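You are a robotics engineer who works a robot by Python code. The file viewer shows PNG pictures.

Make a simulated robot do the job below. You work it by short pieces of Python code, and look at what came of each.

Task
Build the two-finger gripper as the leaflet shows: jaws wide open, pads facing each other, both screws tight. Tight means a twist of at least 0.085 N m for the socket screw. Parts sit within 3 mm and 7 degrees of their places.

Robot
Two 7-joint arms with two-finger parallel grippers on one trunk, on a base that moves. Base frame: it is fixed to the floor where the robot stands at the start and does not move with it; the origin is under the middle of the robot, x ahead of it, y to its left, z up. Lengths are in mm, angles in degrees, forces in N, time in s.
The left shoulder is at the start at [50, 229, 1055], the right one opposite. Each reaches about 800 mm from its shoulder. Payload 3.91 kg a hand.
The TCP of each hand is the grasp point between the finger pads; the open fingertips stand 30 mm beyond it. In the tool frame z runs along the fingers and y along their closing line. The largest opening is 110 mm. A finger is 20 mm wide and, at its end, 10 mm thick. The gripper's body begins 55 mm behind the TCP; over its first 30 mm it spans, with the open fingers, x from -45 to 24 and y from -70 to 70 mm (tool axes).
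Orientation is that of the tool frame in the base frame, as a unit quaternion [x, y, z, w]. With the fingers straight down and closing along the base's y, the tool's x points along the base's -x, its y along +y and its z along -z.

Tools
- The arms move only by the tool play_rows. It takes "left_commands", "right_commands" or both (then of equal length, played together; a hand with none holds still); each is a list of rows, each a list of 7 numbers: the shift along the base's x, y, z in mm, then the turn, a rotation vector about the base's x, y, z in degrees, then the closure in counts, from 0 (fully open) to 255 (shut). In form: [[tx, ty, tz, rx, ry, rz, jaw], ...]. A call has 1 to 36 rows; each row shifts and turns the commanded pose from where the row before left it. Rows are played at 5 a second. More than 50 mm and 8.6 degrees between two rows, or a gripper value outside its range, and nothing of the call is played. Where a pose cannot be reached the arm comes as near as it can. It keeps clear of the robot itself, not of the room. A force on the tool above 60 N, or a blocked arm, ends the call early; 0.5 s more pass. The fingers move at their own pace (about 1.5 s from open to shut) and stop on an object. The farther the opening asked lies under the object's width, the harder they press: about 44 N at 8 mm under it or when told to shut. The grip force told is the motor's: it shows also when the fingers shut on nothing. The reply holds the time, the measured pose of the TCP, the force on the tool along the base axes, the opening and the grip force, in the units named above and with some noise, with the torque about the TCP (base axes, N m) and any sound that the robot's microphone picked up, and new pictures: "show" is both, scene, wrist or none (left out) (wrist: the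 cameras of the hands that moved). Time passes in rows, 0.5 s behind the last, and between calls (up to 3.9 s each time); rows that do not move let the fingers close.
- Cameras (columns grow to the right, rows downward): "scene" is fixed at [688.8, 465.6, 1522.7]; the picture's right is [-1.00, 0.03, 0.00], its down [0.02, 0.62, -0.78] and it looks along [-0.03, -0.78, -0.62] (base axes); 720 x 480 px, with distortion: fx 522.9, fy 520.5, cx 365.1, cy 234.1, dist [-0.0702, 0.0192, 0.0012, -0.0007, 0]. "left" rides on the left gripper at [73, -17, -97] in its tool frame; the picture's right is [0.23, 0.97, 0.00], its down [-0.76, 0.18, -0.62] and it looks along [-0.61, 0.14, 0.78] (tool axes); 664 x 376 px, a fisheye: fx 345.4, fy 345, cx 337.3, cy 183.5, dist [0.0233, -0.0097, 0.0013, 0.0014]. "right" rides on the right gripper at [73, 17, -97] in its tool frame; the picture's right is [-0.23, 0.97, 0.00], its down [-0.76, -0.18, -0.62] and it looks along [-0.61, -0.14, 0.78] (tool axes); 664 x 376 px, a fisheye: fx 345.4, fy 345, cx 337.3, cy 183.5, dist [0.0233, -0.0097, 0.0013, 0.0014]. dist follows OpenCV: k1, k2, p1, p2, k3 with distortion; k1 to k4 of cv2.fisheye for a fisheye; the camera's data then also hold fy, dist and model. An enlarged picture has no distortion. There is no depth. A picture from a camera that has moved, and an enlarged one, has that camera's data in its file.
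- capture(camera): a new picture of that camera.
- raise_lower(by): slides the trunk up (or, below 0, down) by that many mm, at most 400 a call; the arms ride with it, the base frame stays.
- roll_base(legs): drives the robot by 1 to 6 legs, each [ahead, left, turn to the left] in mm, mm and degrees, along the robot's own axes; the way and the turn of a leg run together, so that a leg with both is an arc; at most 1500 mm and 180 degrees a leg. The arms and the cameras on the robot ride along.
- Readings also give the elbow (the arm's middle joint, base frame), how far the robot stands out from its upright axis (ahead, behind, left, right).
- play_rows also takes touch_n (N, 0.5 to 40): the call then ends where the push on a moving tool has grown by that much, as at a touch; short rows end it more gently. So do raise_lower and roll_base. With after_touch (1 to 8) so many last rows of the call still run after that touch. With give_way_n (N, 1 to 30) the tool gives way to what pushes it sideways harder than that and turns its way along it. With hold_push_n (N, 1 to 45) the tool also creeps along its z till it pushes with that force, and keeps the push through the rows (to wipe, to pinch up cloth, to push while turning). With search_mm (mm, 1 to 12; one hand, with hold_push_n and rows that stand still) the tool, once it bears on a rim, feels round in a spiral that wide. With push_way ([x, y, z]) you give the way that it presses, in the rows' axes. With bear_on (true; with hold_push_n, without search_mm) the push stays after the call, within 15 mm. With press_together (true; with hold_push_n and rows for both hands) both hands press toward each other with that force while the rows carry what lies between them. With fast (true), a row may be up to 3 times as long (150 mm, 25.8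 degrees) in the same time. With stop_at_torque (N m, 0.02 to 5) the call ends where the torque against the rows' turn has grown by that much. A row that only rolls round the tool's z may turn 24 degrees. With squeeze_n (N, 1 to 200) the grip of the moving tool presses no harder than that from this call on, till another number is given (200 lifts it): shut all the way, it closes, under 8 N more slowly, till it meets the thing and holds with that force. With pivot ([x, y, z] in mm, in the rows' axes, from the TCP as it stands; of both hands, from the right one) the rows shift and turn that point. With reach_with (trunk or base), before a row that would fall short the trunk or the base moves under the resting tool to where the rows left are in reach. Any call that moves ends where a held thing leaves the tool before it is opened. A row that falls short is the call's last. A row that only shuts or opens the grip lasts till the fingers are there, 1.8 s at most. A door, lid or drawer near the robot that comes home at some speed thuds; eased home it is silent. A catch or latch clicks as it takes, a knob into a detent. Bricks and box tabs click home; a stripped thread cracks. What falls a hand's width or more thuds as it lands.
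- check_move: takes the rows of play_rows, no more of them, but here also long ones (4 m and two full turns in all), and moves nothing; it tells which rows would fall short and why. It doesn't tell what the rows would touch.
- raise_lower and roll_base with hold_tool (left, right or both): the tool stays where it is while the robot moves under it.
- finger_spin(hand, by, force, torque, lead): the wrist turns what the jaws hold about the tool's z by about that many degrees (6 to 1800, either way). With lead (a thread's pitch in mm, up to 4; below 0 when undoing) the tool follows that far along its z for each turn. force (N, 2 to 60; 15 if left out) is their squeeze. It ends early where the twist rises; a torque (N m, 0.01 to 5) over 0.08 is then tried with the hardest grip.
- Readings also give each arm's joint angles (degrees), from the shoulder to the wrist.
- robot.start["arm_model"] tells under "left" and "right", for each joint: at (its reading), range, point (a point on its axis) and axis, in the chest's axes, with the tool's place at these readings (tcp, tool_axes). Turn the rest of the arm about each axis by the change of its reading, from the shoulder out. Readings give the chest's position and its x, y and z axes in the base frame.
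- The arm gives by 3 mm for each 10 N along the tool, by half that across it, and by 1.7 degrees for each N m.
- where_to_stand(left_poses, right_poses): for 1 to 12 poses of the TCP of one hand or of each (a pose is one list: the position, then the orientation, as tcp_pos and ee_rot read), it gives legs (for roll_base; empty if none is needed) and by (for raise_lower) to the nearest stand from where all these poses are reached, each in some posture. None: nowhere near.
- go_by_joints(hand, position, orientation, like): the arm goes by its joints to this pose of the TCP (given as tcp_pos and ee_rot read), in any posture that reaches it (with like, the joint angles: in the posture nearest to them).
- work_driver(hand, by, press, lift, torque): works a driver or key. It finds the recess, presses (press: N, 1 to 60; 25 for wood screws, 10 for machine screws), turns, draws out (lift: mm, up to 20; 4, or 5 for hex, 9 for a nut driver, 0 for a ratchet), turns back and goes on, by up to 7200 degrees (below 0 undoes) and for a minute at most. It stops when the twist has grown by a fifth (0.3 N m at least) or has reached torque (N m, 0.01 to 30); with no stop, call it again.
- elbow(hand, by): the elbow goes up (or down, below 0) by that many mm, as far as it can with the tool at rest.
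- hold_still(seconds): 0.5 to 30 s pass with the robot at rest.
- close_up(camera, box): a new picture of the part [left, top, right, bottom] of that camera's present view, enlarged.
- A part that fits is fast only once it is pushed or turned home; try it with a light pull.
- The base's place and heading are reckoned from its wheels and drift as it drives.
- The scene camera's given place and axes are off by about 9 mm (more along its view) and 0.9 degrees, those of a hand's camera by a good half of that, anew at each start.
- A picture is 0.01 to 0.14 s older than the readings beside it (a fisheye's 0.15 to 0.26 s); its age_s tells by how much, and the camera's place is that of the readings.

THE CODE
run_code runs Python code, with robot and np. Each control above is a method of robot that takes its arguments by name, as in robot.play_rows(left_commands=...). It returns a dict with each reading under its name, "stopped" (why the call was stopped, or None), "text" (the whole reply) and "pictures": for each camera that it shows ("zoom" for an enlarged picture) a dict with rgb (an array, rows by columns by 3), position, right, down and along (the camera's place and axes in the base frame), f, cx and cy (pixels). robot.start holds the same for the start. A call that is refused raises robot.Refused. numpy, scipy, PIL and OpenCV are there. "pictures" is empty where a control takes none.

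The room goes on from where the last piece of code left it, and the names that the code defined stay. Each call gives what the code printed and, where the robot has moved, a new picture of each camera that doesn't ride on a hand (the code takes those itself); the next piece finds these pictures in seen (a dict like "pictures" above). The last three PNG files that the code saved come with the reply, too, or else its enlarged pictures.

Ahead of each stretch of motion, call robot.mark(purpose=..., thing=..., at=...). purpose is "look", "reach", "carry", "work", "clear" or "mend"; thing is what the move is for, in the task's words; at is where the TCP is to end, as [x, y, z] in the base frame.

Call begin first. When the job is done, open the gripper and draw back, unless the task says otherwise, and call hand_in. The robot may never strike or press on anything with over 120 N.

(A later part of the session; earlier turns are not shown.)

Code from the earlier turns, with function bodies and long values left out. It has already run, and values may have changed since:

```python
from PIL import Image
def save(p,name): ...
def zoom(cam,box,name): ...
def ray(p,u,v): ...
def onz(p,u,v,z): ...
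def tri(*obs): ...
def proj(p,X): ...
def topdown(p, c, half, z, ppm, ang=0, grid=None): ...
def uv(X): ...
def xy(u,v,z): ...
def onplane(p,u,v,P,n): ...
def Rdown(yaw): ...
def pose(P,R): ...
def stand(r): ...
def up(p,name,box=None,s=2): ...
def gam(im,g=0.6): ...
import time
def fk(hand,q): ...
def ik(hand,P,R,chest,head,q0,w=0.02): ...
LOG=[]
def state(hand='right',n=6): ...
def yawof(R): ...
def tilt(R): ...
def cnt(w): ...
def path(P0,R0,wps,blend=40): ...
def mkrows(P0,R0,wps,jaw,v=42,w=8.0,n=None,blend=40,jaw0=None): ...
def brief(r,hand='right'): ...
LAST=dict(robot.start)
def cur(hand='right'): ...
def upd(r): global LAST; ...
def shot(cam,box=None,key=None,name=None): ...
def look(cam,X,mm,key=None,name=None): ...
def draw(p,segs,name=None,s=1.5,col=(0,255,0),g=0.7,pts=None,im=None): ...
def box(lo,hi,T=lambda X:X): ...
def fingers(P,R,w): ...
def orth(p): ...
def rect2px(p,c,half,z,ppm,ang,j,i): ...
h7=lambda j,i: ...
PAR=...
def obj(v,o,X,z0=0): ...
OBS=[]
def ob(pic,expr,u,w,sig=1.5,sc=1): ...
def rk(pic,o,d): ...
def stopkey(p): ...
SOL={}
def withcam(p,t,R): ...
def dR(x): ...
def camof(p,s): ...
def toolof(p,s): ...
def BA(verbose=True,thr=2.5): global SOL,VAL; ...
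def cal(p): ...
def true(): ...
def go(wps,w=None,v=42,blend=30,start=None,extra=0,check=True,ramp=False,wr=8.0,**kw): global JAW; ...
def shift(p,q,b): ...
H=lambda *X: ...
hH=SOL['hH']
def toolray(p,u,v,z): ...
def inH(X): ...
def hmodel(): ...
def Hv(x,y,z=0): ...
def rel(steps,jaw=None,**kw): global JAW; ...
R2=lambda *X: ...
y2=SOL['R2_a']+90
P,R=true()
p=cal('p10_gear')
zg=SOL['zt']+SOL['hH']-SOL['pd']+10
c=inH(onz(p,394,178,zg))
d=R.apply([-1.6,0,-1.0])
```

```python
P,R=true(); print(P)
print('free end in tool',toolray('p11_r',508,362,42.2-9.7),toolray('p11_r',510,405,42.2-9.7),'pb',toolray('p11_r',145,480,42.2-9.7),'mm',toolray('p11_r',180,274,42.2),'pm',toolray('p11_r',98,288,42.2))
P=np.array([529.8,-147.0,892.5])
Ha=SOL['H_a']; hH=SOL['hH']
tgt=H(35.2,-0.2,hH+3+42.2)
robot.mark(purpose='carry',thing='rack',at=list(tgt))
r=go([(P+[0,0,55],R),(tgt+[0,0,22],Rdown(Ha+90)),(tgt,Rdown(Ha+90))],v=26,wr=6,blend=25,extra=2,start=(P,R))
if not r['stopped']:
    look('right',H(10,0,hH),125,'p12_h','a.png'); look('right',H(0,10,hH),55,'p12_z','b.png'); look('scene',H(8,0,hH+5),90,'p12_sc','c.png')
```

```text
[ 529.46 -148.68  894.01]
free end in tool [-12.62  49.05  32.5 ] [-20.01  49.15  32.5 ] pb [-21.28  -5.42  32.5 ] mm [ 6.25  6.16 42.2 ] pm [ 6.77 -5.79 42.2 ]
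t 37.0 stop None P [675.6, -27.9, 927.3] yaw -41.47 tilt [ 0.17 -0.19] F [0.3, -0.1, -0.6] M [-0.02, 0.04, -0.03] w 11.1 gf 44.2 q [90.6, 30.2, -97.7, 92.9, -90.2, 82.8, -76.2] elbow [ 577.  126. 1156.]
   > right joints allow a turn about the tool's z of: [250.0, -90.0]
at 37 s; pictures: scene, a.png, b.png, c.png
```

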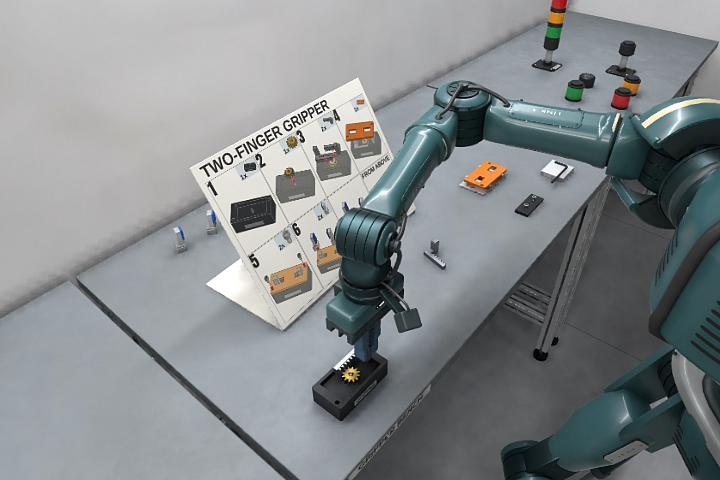

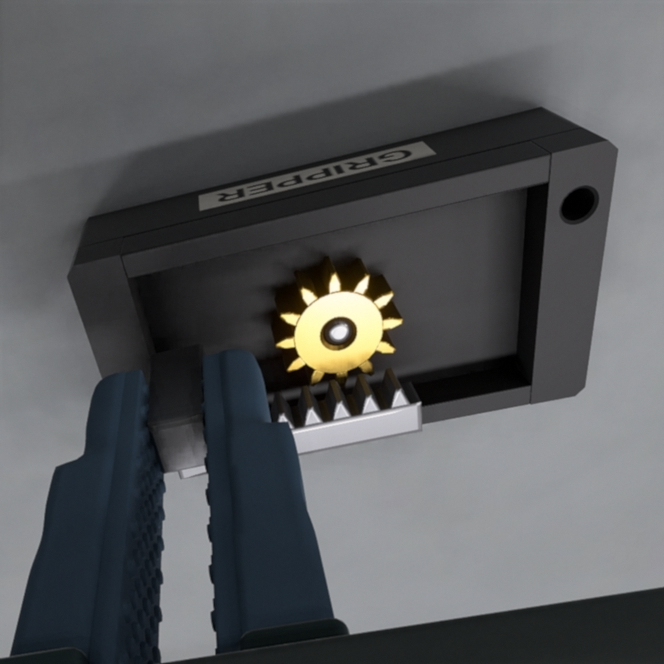

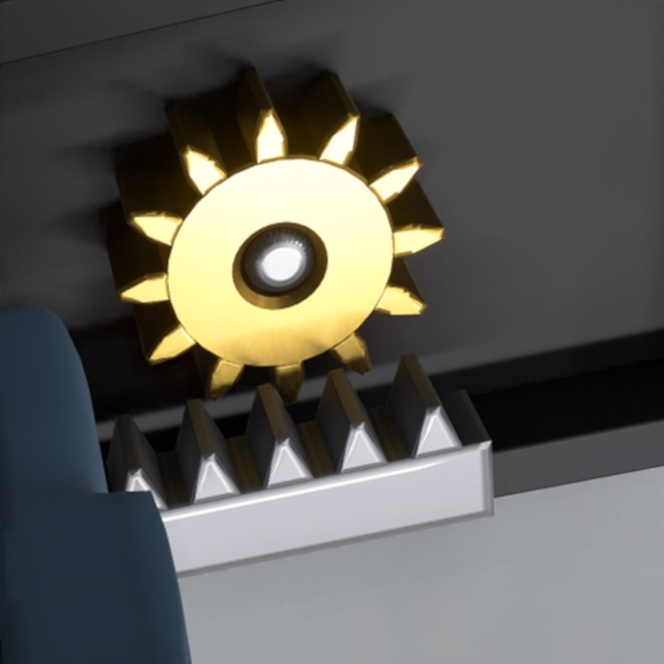

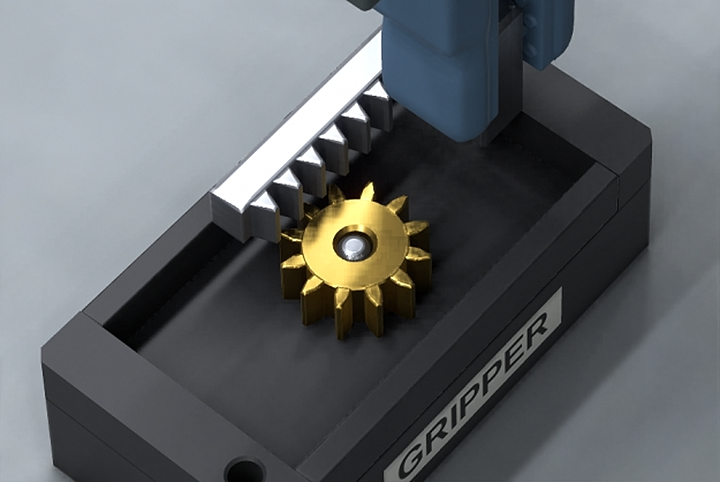

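```python
p=shot('right',[290,130,370,210],'p12_post'); Image.fromarray(gam(p['rgb'],0.6)).save('a.png')
p=look('scene',H(35,5,hH+10),45,'p12_sc2'); Image.fromarray(gam(p['rgb'],0.7)).save('b.png')
p=look('scene',H(-3,15,hH+5),45,'p12_sc3'); Image.fromarray(gam(p['rgb'],0.7)).save('c.png')
```

```text
at 37 s; pictures: a.png, b.png, c.png
```

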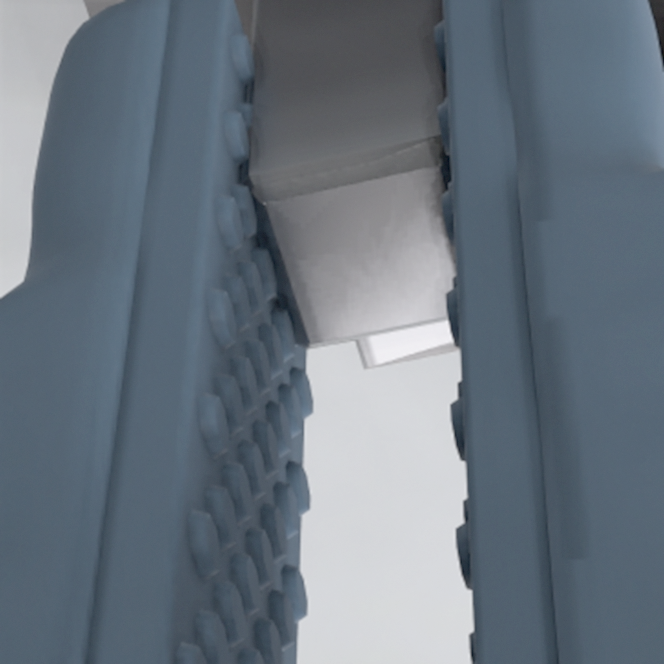

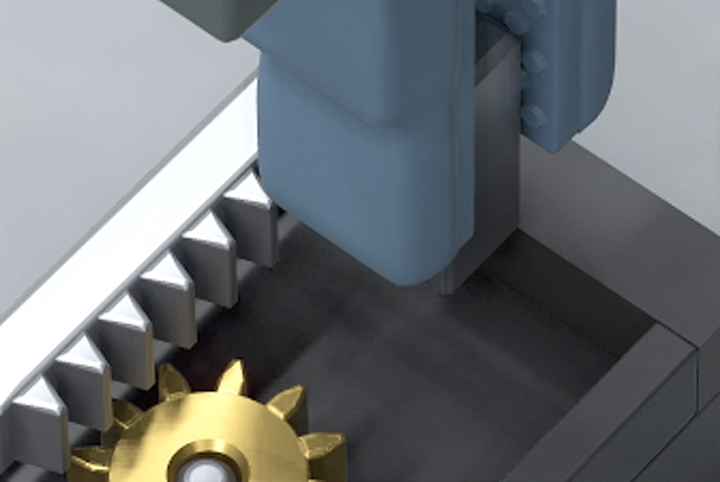

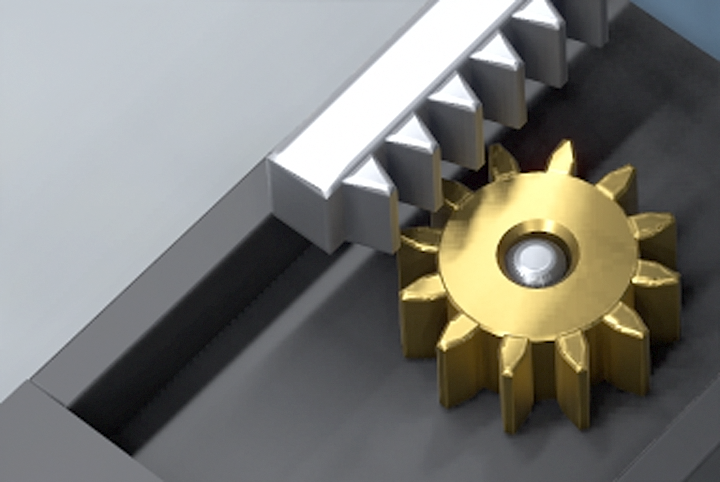

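```python
import builtins
def q6(p,X):
    a,b,c=np.radians(p[3:6]); x,y,z=X
    y,z=y*np.cos(c)-z*np.sin(c),y*np.sin(c)+z*np.cos(c)
    x,z=x*np.cos(b)+z*np.sin(b),-x*np.sin(b)+z*np.cos(b)
    x,y=x*np.cos(a)-y*np.sin(a),x*np.sin(a)+y*np.cos(a)
    return (p[0]+x,p[1]+y,p[2]+z)
builtins.q6=q6
OBS[:]=[o for o in OBS if not (o[0]=='p8_g' and 'ga+90' in o[5])]
def new6(n,v,s): 
    for k,a,b in zip('xyzABC',v,s): PAR[n+k]=(a,b)
def E6(n,X,fr='H'): return '%s(*q6((%s),%s))'%(fr,','.join(n+k for k in 'xyzABC'),X)
def V6(n): return np.array([SOL[n+k] for k in 'xyzABC'])
RE=dict(pb='(rp,ry1,rhb)',fb='(-rl,ry1,rhb)',ff='(-rl,ry0,rhb)',fb0='(-rl,ry1,0)',ff0='(-rl,ry0,0)',pb0='(rp,ry1,0)',pf='(rp,ry0,rhb)',top='(0,0,rhp)',mm='(-rp,-rp,0)',pm='(rp,-rp,0)')
for k in range(6): RE['t%d'%k]='(rt0+%d*6.2832,ryt,rhb)'%k; RE['b%d'%k]='(rt0+%d*6.2832,ryt,0)'%k
def rk6(pic,n,sig=2.0,**d):
    for k,a in d.items(): ob(pic,E6(n,RE[k]),*a,sig)
HE=dict(hLF='H(-hx,-hy,hH)',hRB='H(hx,hy,hH)',LF='H(-px,-py,hH)',LB='H(-px,py,hH)',RF='H(px,-py,hH)',RB='H(px,py,hH)',sLF='H(-px,-Hy,hH)',sLB='H(-px,Hy,hH)',sRF='H(px,-Hy,hH)',sRB='H(px,Hy,hH)',oLF='H(-Hx+2,-Hy,hH)',oLB='H(-Hx+2,Hy,hH)',oRF='H(Hx-2,-Hy,hH)',oRB='H(Hx-2,Hy,hH)',bLF='H(-Hx+2,-Hy,0)',bRF='H(Hx-2,-Hy,0)')
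def hs(pic,sig=1.2,**d):
    for k,a in d.items(): ob(pic,HE[k],*a,sig)
new6('k1',(35,0,34,0,0,0),(5,5,3,3,3,3)); PAR.update(g3x=(0,1),g3y=(0,1))
rk6('p12_z','k1',ff=(493,441),fb=(495,515),ff0=(464,389),t0=(436,406),t1=(363,422),t2=(286,439),t3=(210,455),t4=(133,470),b0=(410,353),b1=(338,369),b2=(266,384),b3=(194,400),b4=(123,415))
rk6('p12_post','k1',3,pb=(365,368),top=(368,260))
rk6('p12_sc3','k1',fb=(267,157),ff=(329,196),fb0=(272,214),ff0=(331,253),t0=(393,190),t1=(436,148),t2=(479,106),t3=(521,65),t4=(563,24),b0=(394,251),b2=(480,168),b4=(563,85))
rk6('p12_sc2','k1',mm=(444,295),pm=(519,227),t5=(272,205),b5=(273,265))
hs('p12_sc2',RF=(655,322),sRF=(697,347)); hs('p12_sc3',LB=(67,407),sLB=(29,380))
hs('p12_h',hLF=(579,205),LF=(549,182),LB=(532,385),sLB=(530,404),sLF=(551,155),RF=(128,278),sRF=(121,256),oLF=(608,141),oLB=(577,394),oRF=(75,265),bLF=(537,107))
ob('p12_z','H(g3x,g3y,hH)',280,265); ob('p12_sc3','H(g3x,g3y,hH)',538,255)
t=time.time(); BA(False); print(time.time()-t)
print(V6('k1'),{k:round(float(SOL[k]),2) for k in('g3x','g3y','hH','px','py','rp','rl','ry0','ry1','rhb','rhp','rt0','ryt','H_a')})
P,R=true(); print(inH(P),yawof(R)-90-SOL['H_a'],tilt(R))
for X in [(6,22.4,0),(-49.6,22.4,0),(-49.6,14.5,0),(6,-6,0),(-38.8,10.3,0)]: print(X,np.array(q6(V6('k1'),X)))
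def rmodel(T):
    s=SOL; L=box((-s['rl'],s['ry0'],0),(s['rp'],s['ry1'],s['rhb']),T)+box((-s['rp'],-s['rp'],0),(s['rp'],s['rp'],s['rhp']),T)
    for k in range(6): x=s['rt0']+k*6.2832; L.append(T(np.array([(x,s['ryt'],0),(x,s['ryt'],s['rhb'])])))
    return L
TK=lambda n:(lambda X:np.array([H(*q6(V6(n),x)) for x in X]))
draw(cal('p12_h'),rmodel(TK('k1'))+hmodel(),'a.png',s=2,g=0.6); draw(cal('p12_sc'),rmodel(TK('k1'))+hmodel(),'b.png',s=2)
```

```text
off p2_gear G(gr,0,0) [-2.22  5.02]
  off p12_h H(-Hx+2,-Hy,0) [3.41 0.29]
7.293128728866577
[35.46 -0.19 33.64  0.79  0.05  0.41] {'g3x': 0.18, 'g3y': -0.48, 'hH': 31.46, 'px': 41.77, 'py': 22.79, 'rp': 5.74, 'rl': 49.36, 'ry0': 14.54, 'ry1': 22.1, 'rhb': 9.48, 'rhp': 29.64, 'rt0': -45.0, 'ryt': 10.04, 'H_a': -131.18}
[35.28 -0.27 76.93] -0.24658156668286324 [ 0.15 -0.23]
(6, 22.4, 0) [41.15 22.29 33.8 ]
(-49.6, 22.4, 0) [-14.44  21.52  33.85]
(-49.6, 14.5, 0) [-14.33  13.63  33.79]
(6, -6, 0) [41.55 -6.1  33.59]
(-38.8, 10.3, 0) [-3.47  9.58 33.75]
at 37 s; pictures: a.png, b.png
```

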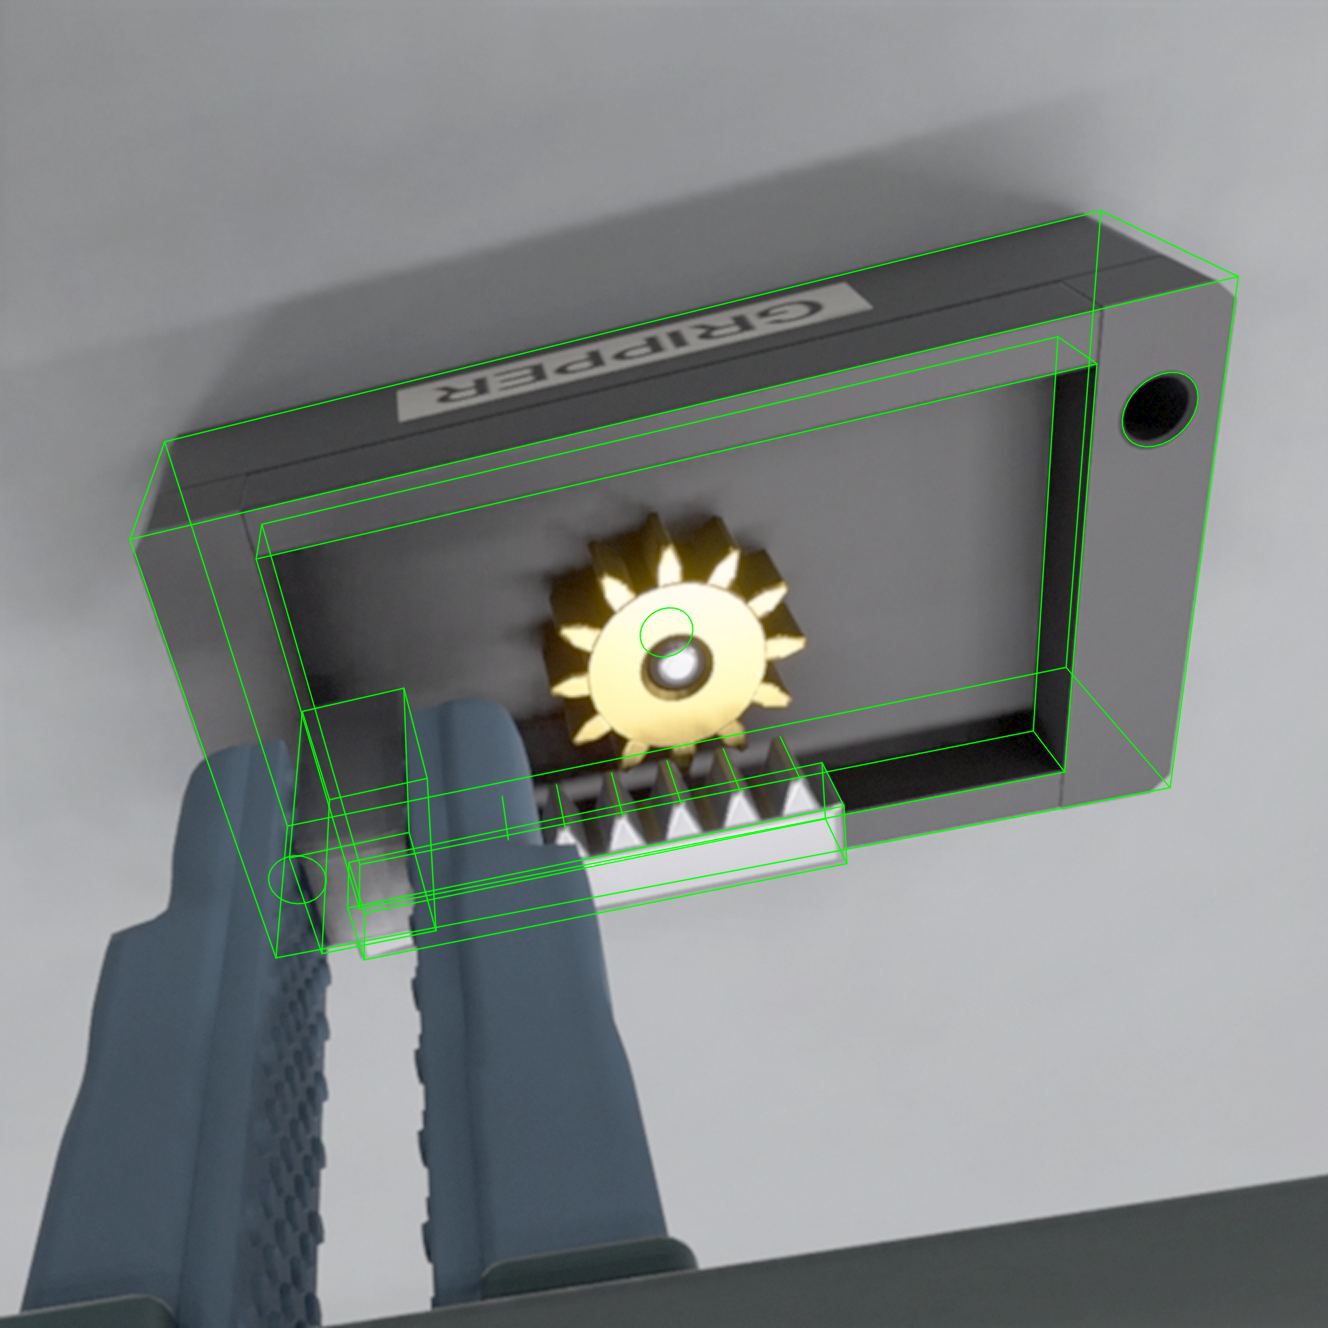

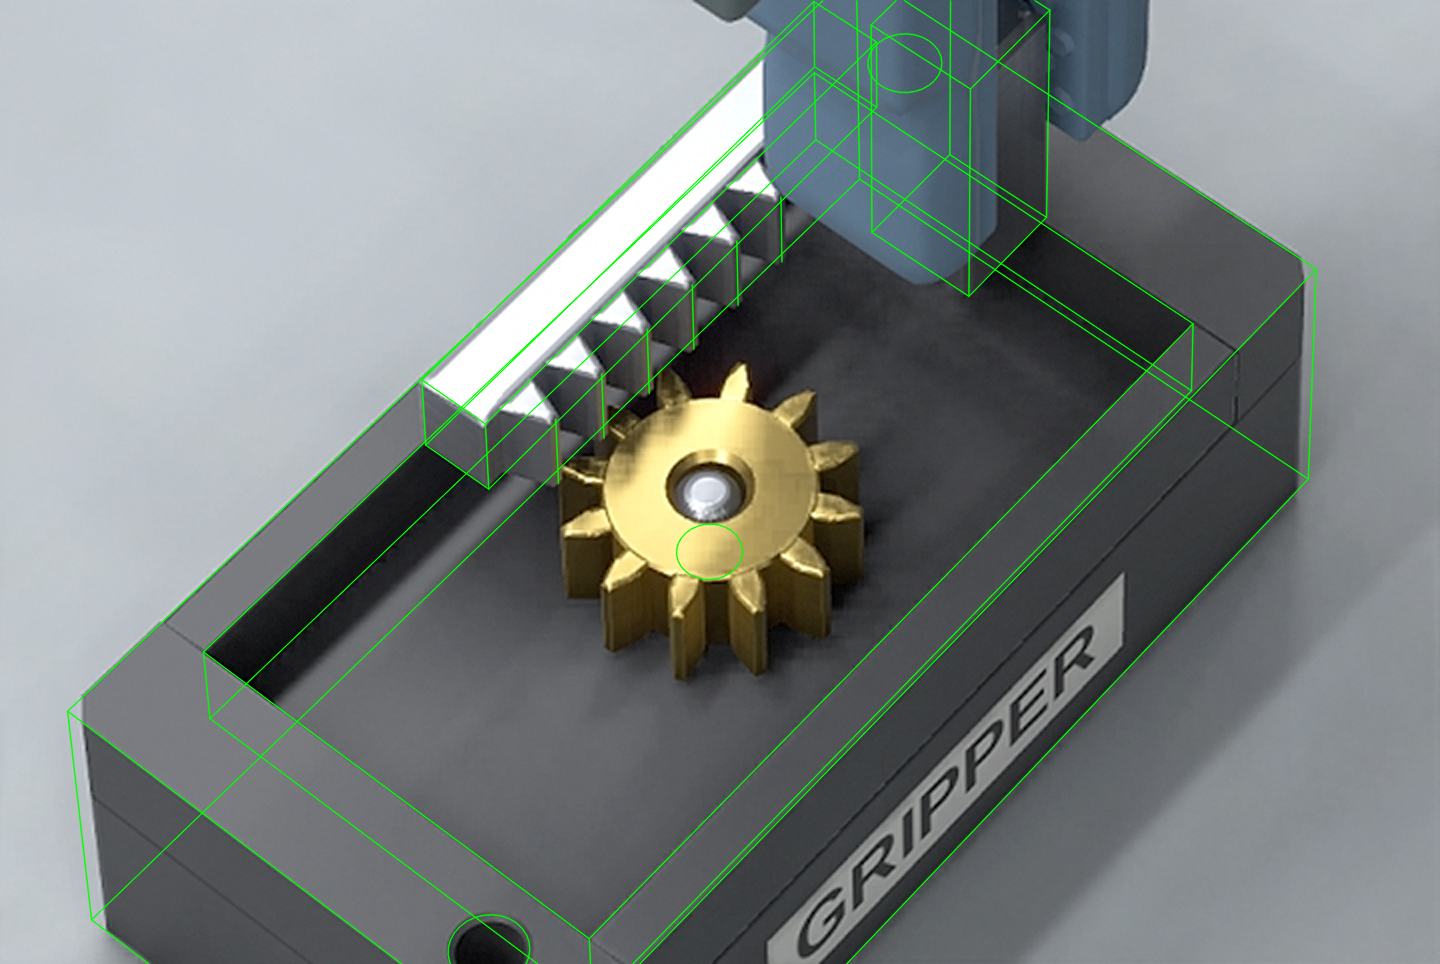

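```python
def fkw(L=None):
    L=L or LAST; p,r_,_=fk('right',L['right_joint angles']); A=np.array(L['chest axes']).T
    return A@p+L['chest position']
f0=fkw()
robot.mark(purpose='carry',thing='rack',at=list(P+Hv(-0.2,-0.05,-12.3)))
r=rel([(*Hv(-0.25,-0.05,-0.8),0,0,-0.7),(0,0,-0.8),(0,0,-1),(0,0,-1)]+[(0,0,-1.5)]*5+[(0,0,-1)]*3,touch_n=4)
print('moved',fkw()-f0)
look('right',H(10,0,hH),125,'p13_h','a.png'); look('scene',H(8,0,hH+5),70,'p13_sc','c.png')
```

```text
t 39.8 stop stopped in row 11 (right hand): the force on the tool changed by as much as was asked; the commanded pose now lies on the row's line, as far along as the tool got P [675.4, -26.8, 915.9] yaw -41.84 tilt [ 0.13 -0.3 ] F [-0.5, 0.2, 0.5] M [0.06, 0.01, 0.02] w 11.1 gf 43.7 q [89.4, 29.9, -98.2, 92.3, -91.2, 81.7, -75.9] elbow [ 576.  128. 1148.]
   > right joints allow a turn about the tool's z of: [250.0, -90.0]
   > stopped in row 11 (right hand): the force on the tool changed by as much as was asked; the commanded pose now lies on the row's line, as far along as the tool got
moved [  0.9    0.44 -11.78]
at 40 s; pictures: scene, a.png, c.png
```

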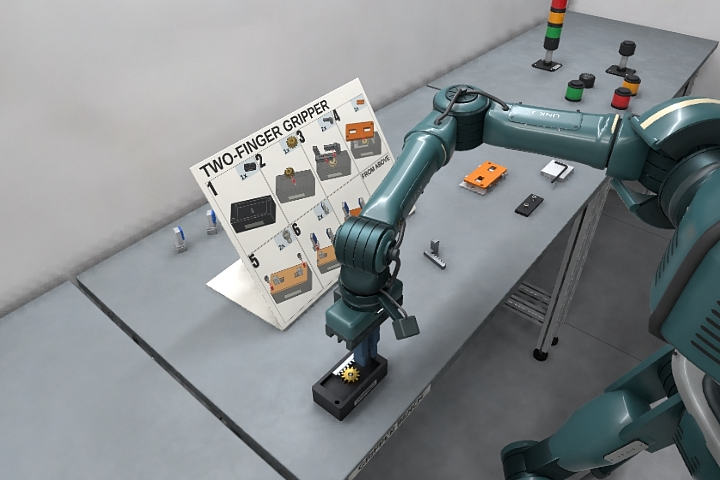

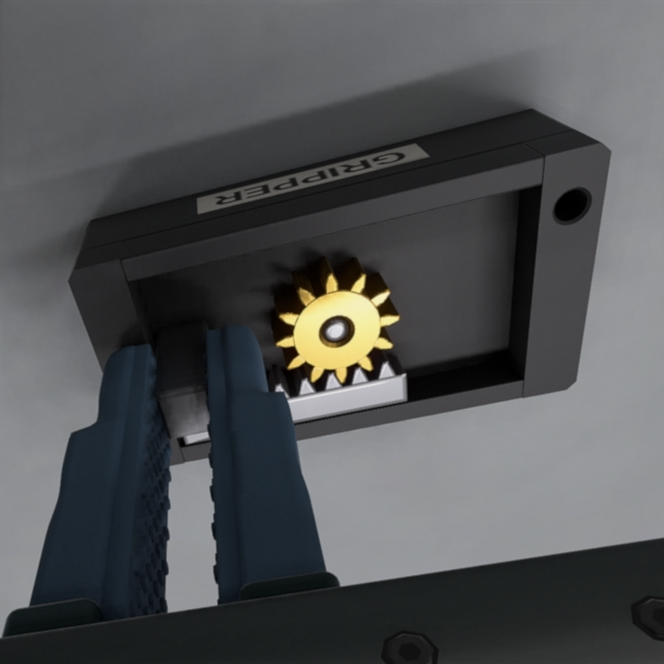

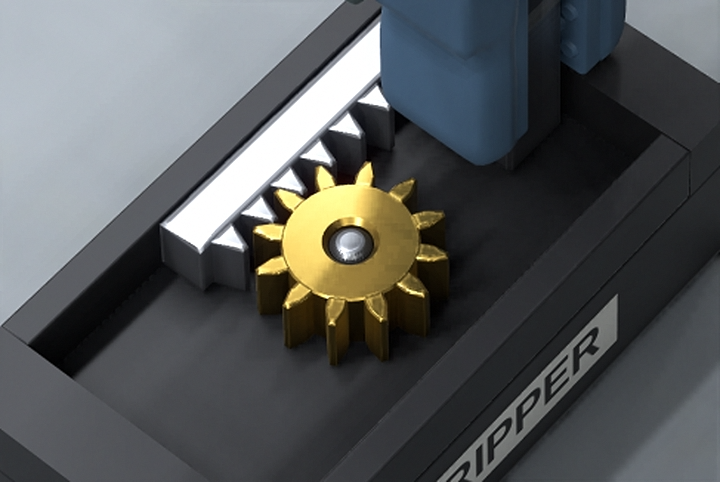

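```python
P,R=true()
R1=lambda *X:obj(SOL,'R1',X); y1=SOL['R1_a']-90
robot.mark(purpose='clear',thing='rack',at=list(P+[0,0,35]))
r=rel([(0,0,0,0,0,0,cnt(24))]*2)
robot.mark(purpose='reach',thing='second rack',at=list(R1(0,0,43)))
go([(P+[0,0,42],R),(R1(0,0,92),Rdown(y1)),(R1(0,0,43),Rdown(y1))],w=26,v=32,blend=18,extra=2)
look('scene',H(8,0,hH),70,'p14_h','a.png'); look('right',R1(-20,8,10),85,'p14_r','b.png'); look('scene',R1(-15,5,15),70,'p14_sc','c.png')
```

```text
t 40.6 stop None P [675.5, -26.9, 915.9] yaw -41.84 tilt [ 0.13 -0.3 ] F [0.3, -0.6, -0.6] M [0.01, 0.02, -0.02] w 24.1 gf 0.1 q [89.4, 29.9, -98.2, 92.3, -91.2, 81.7, -75.9] elbow [ 576.  128. 1148.]
   > right joints allow a turn about the tool's z of: [250.0, -90.0]
t 44.7 stop None P [535.6, -309.1, 895.1] yaw -146.54 tilt [ 0.36 -0.01] F [-0.4, -0.2, 0.2] M [0.0, 0.0, -0.02] w 25.9 gf 0.0 q [85.1, 86.8, -99.2, 118.7, -97.2, 77.4, -1.2] elbow [ 503. -160. 1151.]
   > right joints allow a turn about the tool's z of: [170.0, -170.0]
at 45 s; pictures: scene, a.png, b.png, c.png
```

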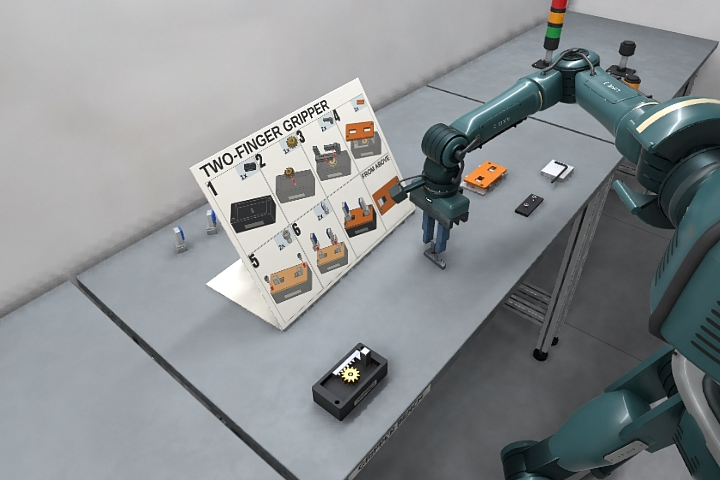

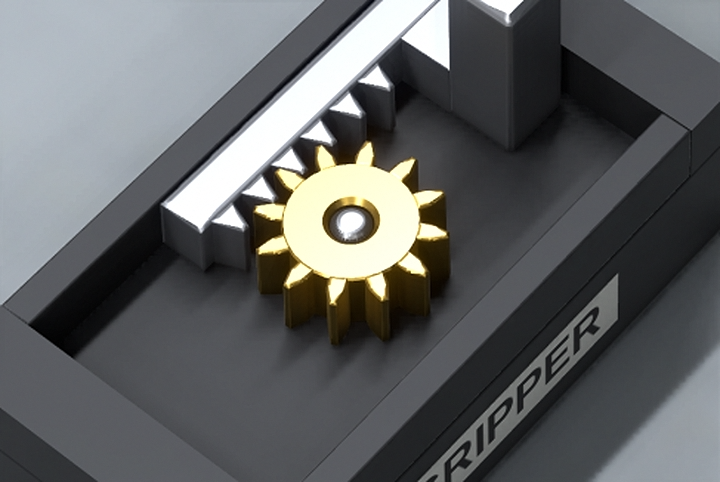

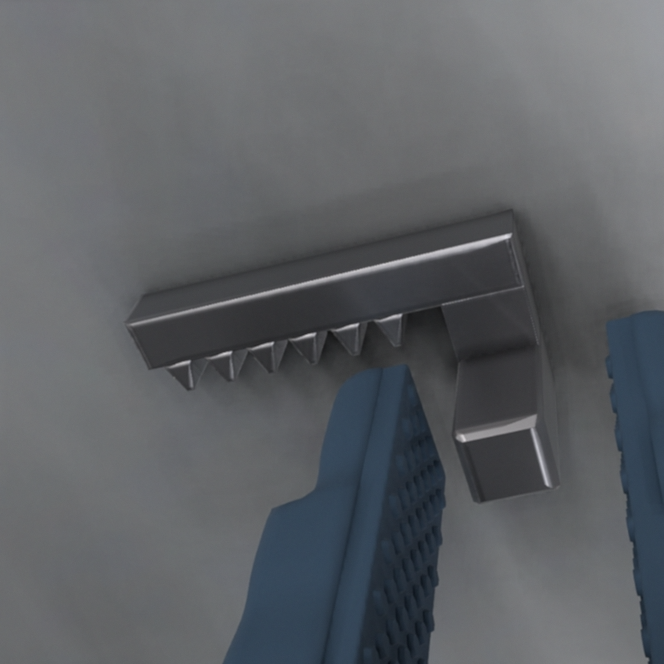

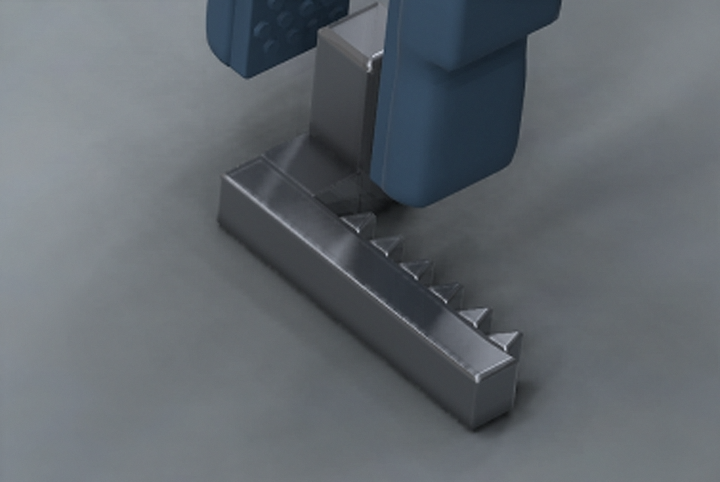

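```python
rk('p14_r','R1',{**dict(fb=(125,323),ff=(149,369),pb=(515,234),fb0=(141,294),pb0=(513,209),top=(506,464)),0:(190,390),5:(396,347)})
ob('p14_r','F(1,1)',606,321);ob('p14_r','F(1,-1)',408,363);ob('p14_r','F(-1,-1)',446,474)
rk('p14_sc','R1',dict(pb=(221,176),fb=(478,380),ff=(517,358),fb0=(474,430),pb0=(218,223)))
ob('p14_sc','F(1,1)',247,79,2);ob('p14_sc','F(1,-1)',370,181,2)
BA(False)
P,R=true(); e=R.inv().apply(obj(SOL,'R1',(0,0,0))-P); print(P,yawof(R),tilt(R),'post in tool',e,SOL['R1_a']-90,SOL['mt'])
d=R.apply([e[0],e[1],e[2]-42.2]); print(d)
if np.linalg.norm(d)<5:
    r=rel([(*d,0,0,SOL['R1_a']-90-yawof(R),cnt(19)),(0,0,0,0,0,0,255),(0,0,0,0,0,0,255),(0,0,0,0,0,0,255)])
    P=P+d; R=cur()[1]
    look('right',R1(-20,8,10),85,'p15_r','b.png')
```

```text
off p2_gear G(gr,0,0) [-2.19  5.02]
  off p12_h H(-Hx+2,-Hy,0) [3.45 0.28]
[ 536.   -308.67  894.55] -146.5227488560691 [0.35 0.03] post in tool [ 0.11 -1.94 44.27] -146.3199051140308 [ 1.64  0.84 -1.26  0.12  0.18 -0.04]
[-0.97  1.68 -2.07]
t 45.8 stop None P [535.2, -307.1, 892.1] yaw -146.54 tilt [ 0.36 -0.01] F [0.1, -0.4, -0.5] M [-0.01, -0.02, -0.03] w 11.1 gf 44.7 q [84.9, 86.7, -99.3, 119.0, -97.5, 77.1, -0.7] elbow [ 503. -158. 1148.]
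   > right joints allow a turn about the tool's z of: [170.0, -170.0]
at 46 s; pictures: scene, b.png
```

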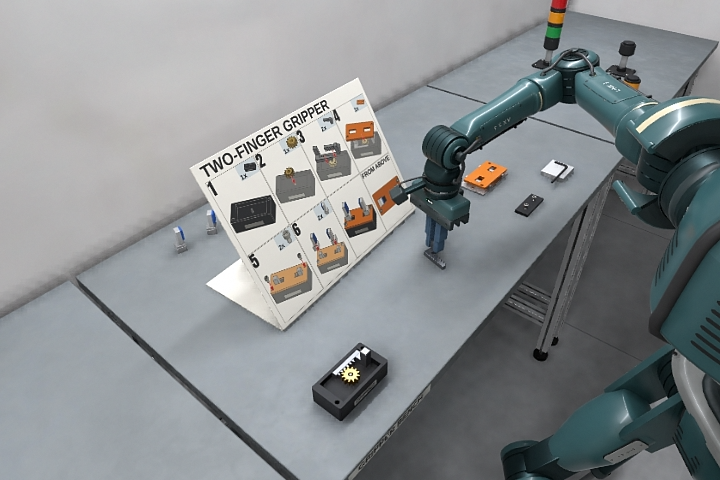

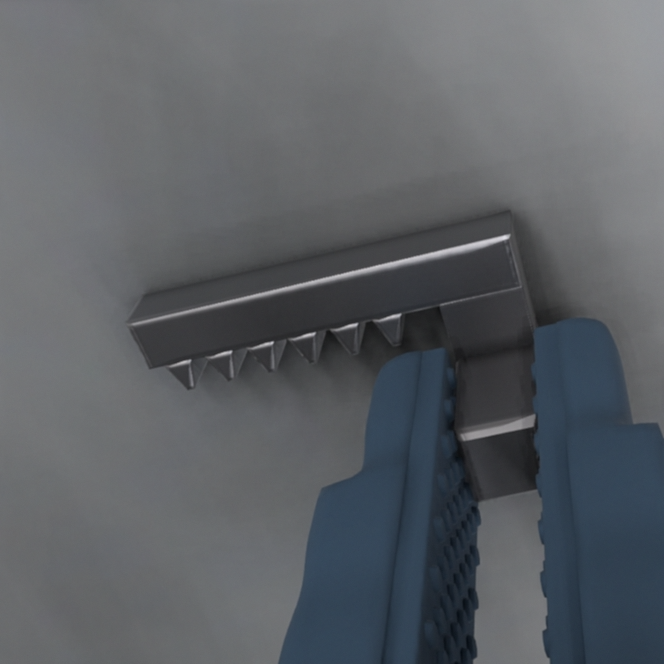

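```python
Ha=SOL['H_a']; hH=SOL['hH']
print(toolray('p15_r',127,323,42.2-9.5),toolray('p15_r',513,234,42.2-9.5))
tgt=H(-35.2,0.2,hH+3+42.2)
robot.mark(purpose='carry',thing='second rack',at=list(tgt))
r=go([(P+[0,0,65],R),(tgt+[0,0,40],Rdown(Ha+90)),(tgt,Rdown(Ha+90))],v=30,wr=7,blend=22,extra=2,start=(P,R))
if not r['stopped']:
    p=look('right',H(-10,0,hH),125,'p16_h'); Image.fromarray(gam(p['rgb'],0.7)).save('a.png')
    p=look('right',H(-14,-12,hH+8),70,'p16_z'); Image.fromarray(gam(p['rgb'],0.7)).save('b.png')
    p=look('scene',H(-10,-8,hH+5),65,'p16_sc'); Image.fromarray(gam(p['rgb'],0.7)).save('c.png')
```

```text
[ 21.9  -49.37  32.7 ] [22.32  6.21 32.7 ]
t 50.3 stop None P [721.1, 27.1, 924.0] yaw -40.96 tilt [0. 0.] F [-0.2, -0.1, -0.4] M [0.01, 0.01, 0.02] w 11.1 gf 43.8 q [89.3, 16.8, -96.1, 74.5, -88.9, 83.9, -81.6] elbow [ 554.  194. 1149.]
   > right joints allow a turn about the tool's z of: [250.0, -90.0]
at 50 s; pictures: scene, a.png, b.png, c.png
```

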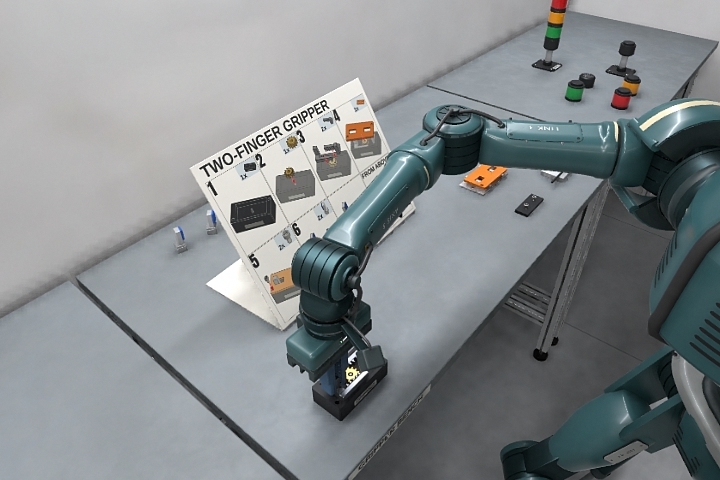

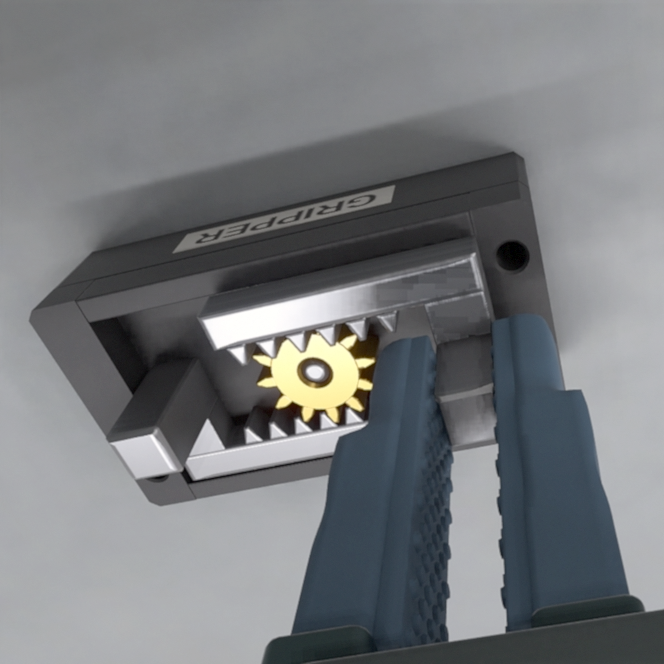

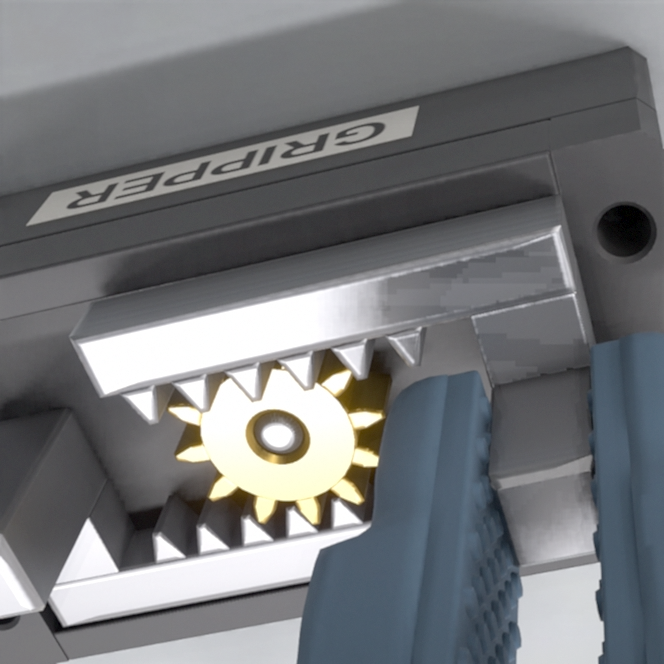

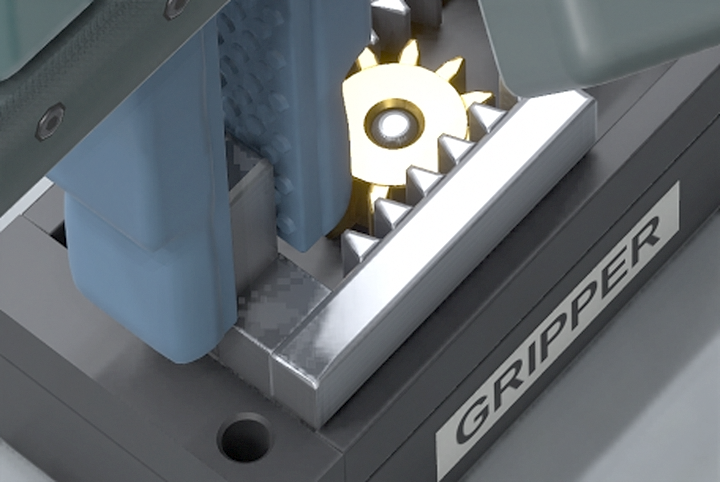

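```python
new6('k2',(-35,0,33,180,0,0),(5,5,3,3,1,1))
rk6('p16_z','k2',fb=(70,338),ff=(101,397),pb=(564,225),fb0=(93,302),pb0=(556,195),t0=(154,423),t1=(206,412),t2=(259,400),t3=(312,388),t4=(366,376),t5=(418,364),pf=(577,292))
hs('p16_z',1.5,hLF=(626,231),sLF=(551,153),bLF=(629,46),sRB=(68,660))
hs('p16_h',hLF=(513,255),sLF=(471,211),sRF=(76,303),RF=(91,323),oRF=(36,311),oRB=(160,506),sRB=(196,499),bLF=(515,152))
rk6('p16_sc','k2',pb=(317,382),pb0=(317,430),fb=(594,99),fb0=(595,143),pf=(271,353),t5=(343,233),t4=(375,201),t3=(407,169),t2=(438,138),t1=(469,106))
hs('p16_sc',hLF=(246,437),sLF=(345,452),sLB=(19,215))
BA(False)
print(V6('k2'),V6('k1'),{k:round(float(SOL[k]),2) for k in('g3x','g3y','hH','px','py','rp','rl','ry0','ry1','rhb','rhp','rt0','ryt','H_a')})
P,R=true(); print(inH(P),yawof(R)-90-SOL['H_a'],tilt(R))
for X in [(6,22.3,0),(-49.6,22.3,0),(-49.6,14.5,0),(6,-6,0),(-38.8,10.3,0)]: print(X,np.array(q6(V6('k2'),X)))
draw(cal('p16_z'),rmodel(TK('k2'))+hmodel(),'a.png',s=1.7,g=0.6); draw(cal('p16_sc'),rmodel(TK('k2'))+hmodel(),'b.png',s=1.7)
```

```text
off p2_gear G(gr,0,0) [-2.21  5.03]
  off p12_h H(-Hx+2,-Hy,0) [3.31 0.32]
  off p16_h H(Hx-2,-Hy,hH) [-3.31  0.13]
[-36.18  -1.46  32.19 180.34   0.46   0.5 ] [35.4  -0.23 33.7   0.79  0.11  0.27] {'g3x': 0.18, 'g3y': -0.49, 'hH': 31.46, 'px': 41.77, 'py': 22.77, 'rp': 5.75, 'rl': 49.34, 'ry0': 14.55, 'ry1': 22.06, 'rhb': 9.39, 'rhp': 29.51, 'rt0': -44.91, 'ryt': 10.05, 'H_a': -131.16}
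[-36.09  -1.22  74.73] 0.11847098658657274 [-0.01 -0.07]
(6, 22.3, 0) [-42.05 -23.79  32.34]
(-49.6, 22.3, 0) [ 13.55 -23.46  32.78]
(-49.6, 14.5, 0) [ 13.5  -15.66  32.71]
(6, -6, 0) [-42.21   4.5   32.09]
(-38.8, 10.3, 0) [  2.68 -11.53  32.59]
at 50 s; pictures: a.png, b.png
```

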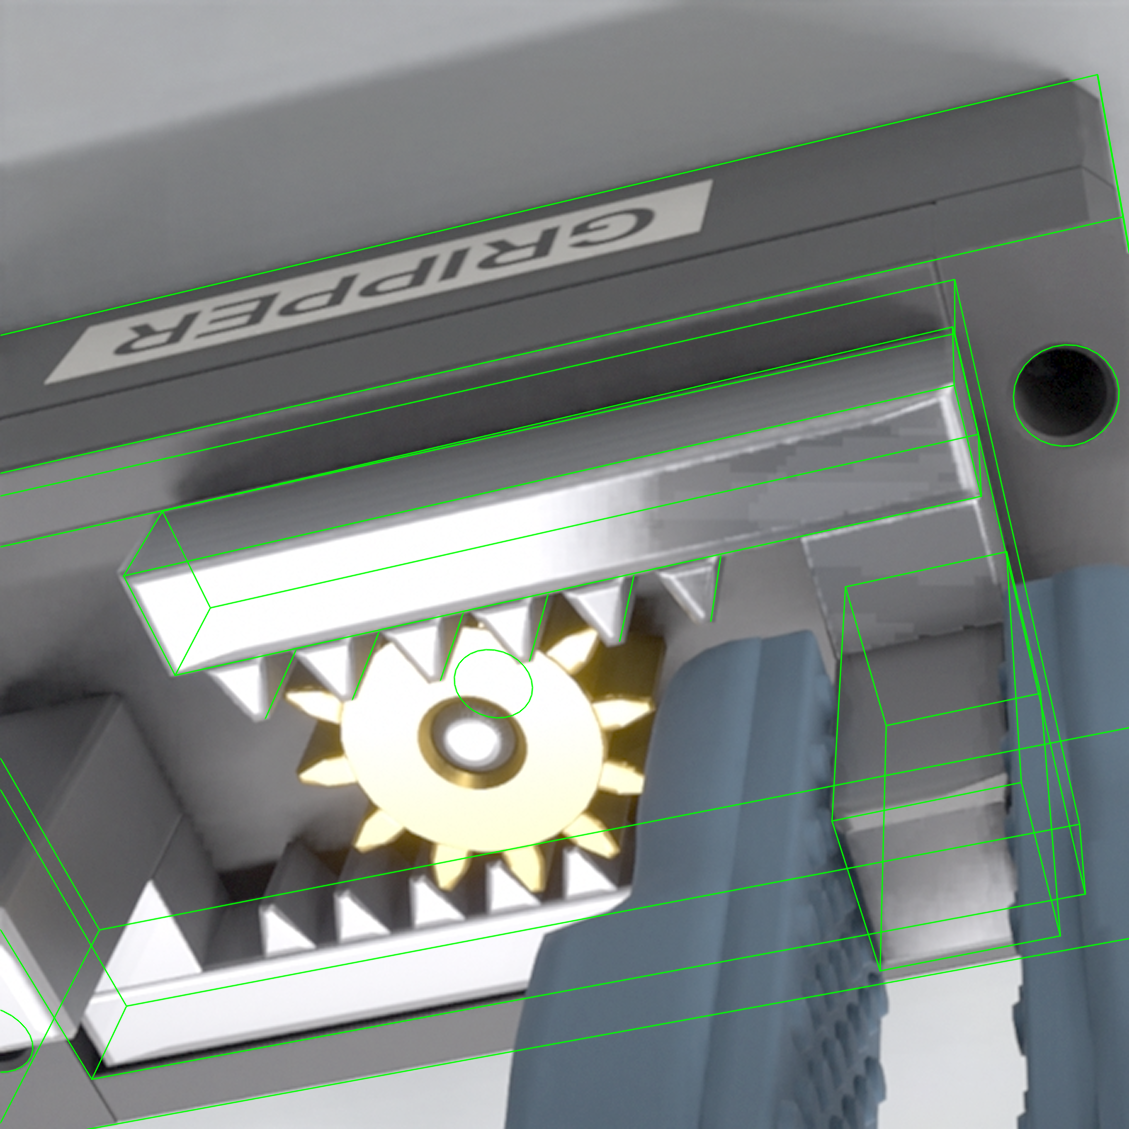

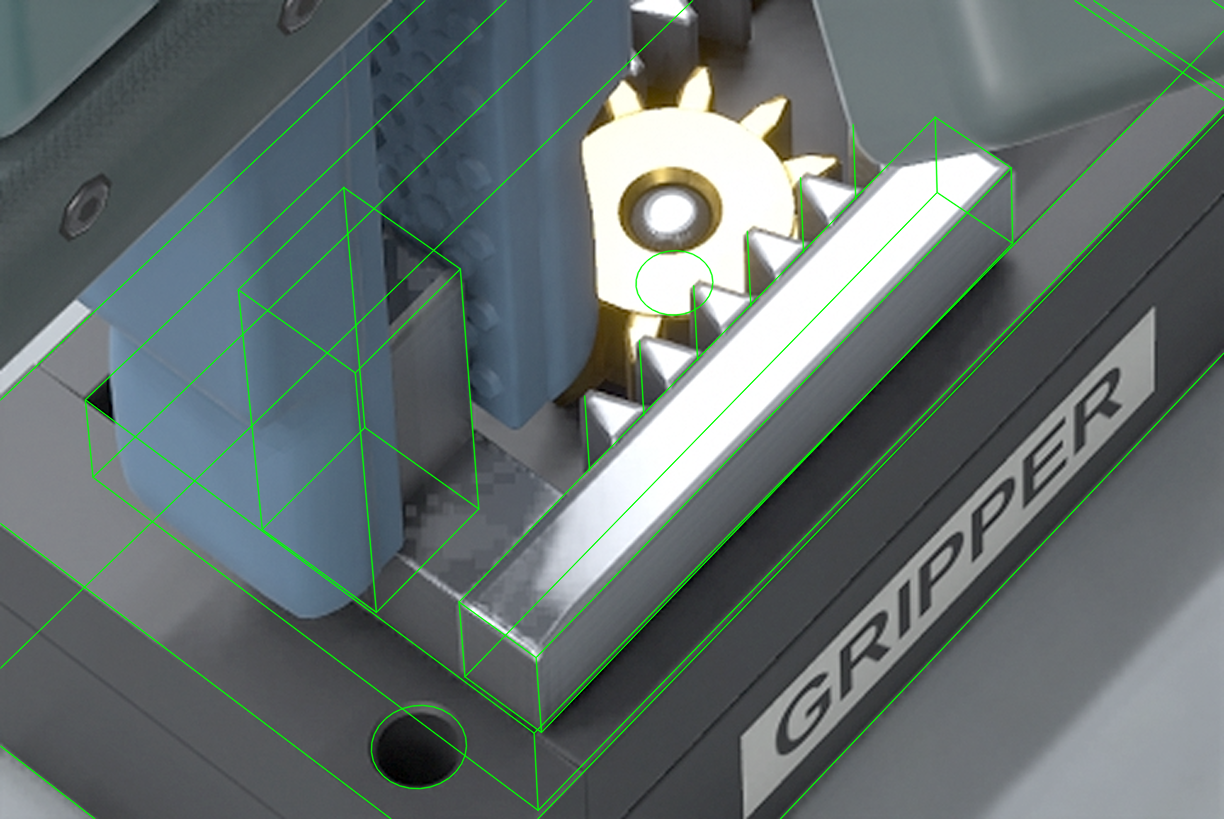

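```python
f0=fkw()
robot.mark(purpose='carry',thing='second rack',at=list(P+Hv(0.95,1.35,-10.8)))
r=rel([(*Hv(0.95,1.35,0),0,0,-0.3),(0,0,-0.3),(0,0,-0.7),(0,0,-1)]+[(0,0,-1.5)]*5+[(0,0,-1)]*3,touch_n=4)
print('moved',fkw()-f0)
look('right',H(-10,0,hH),110,'p17_h','a.png'); look('scene',H(-10,-8,hH),70,'p17_sc','c.png')
```

```text
t 53.0 stop None P [722.4, 24.9, 914.4] yaw -40.96 tilt [0.04 0.11] F [0.5, 0.2, 2.3] M [0.1, -0.01, -0.02] w 11.1 gf 44.1 q [88.3, 17.0, -96.5, 74.3, -89.7, 82.7, -81.7] elbow [ 549.  193. 1140.]
   > right joints allow a turn about the tool's z of: [250.0, -90.0]
moved [  1.21  -1.9  -10.41]
at 53 s; pictures: scene, a.png, c.png
```

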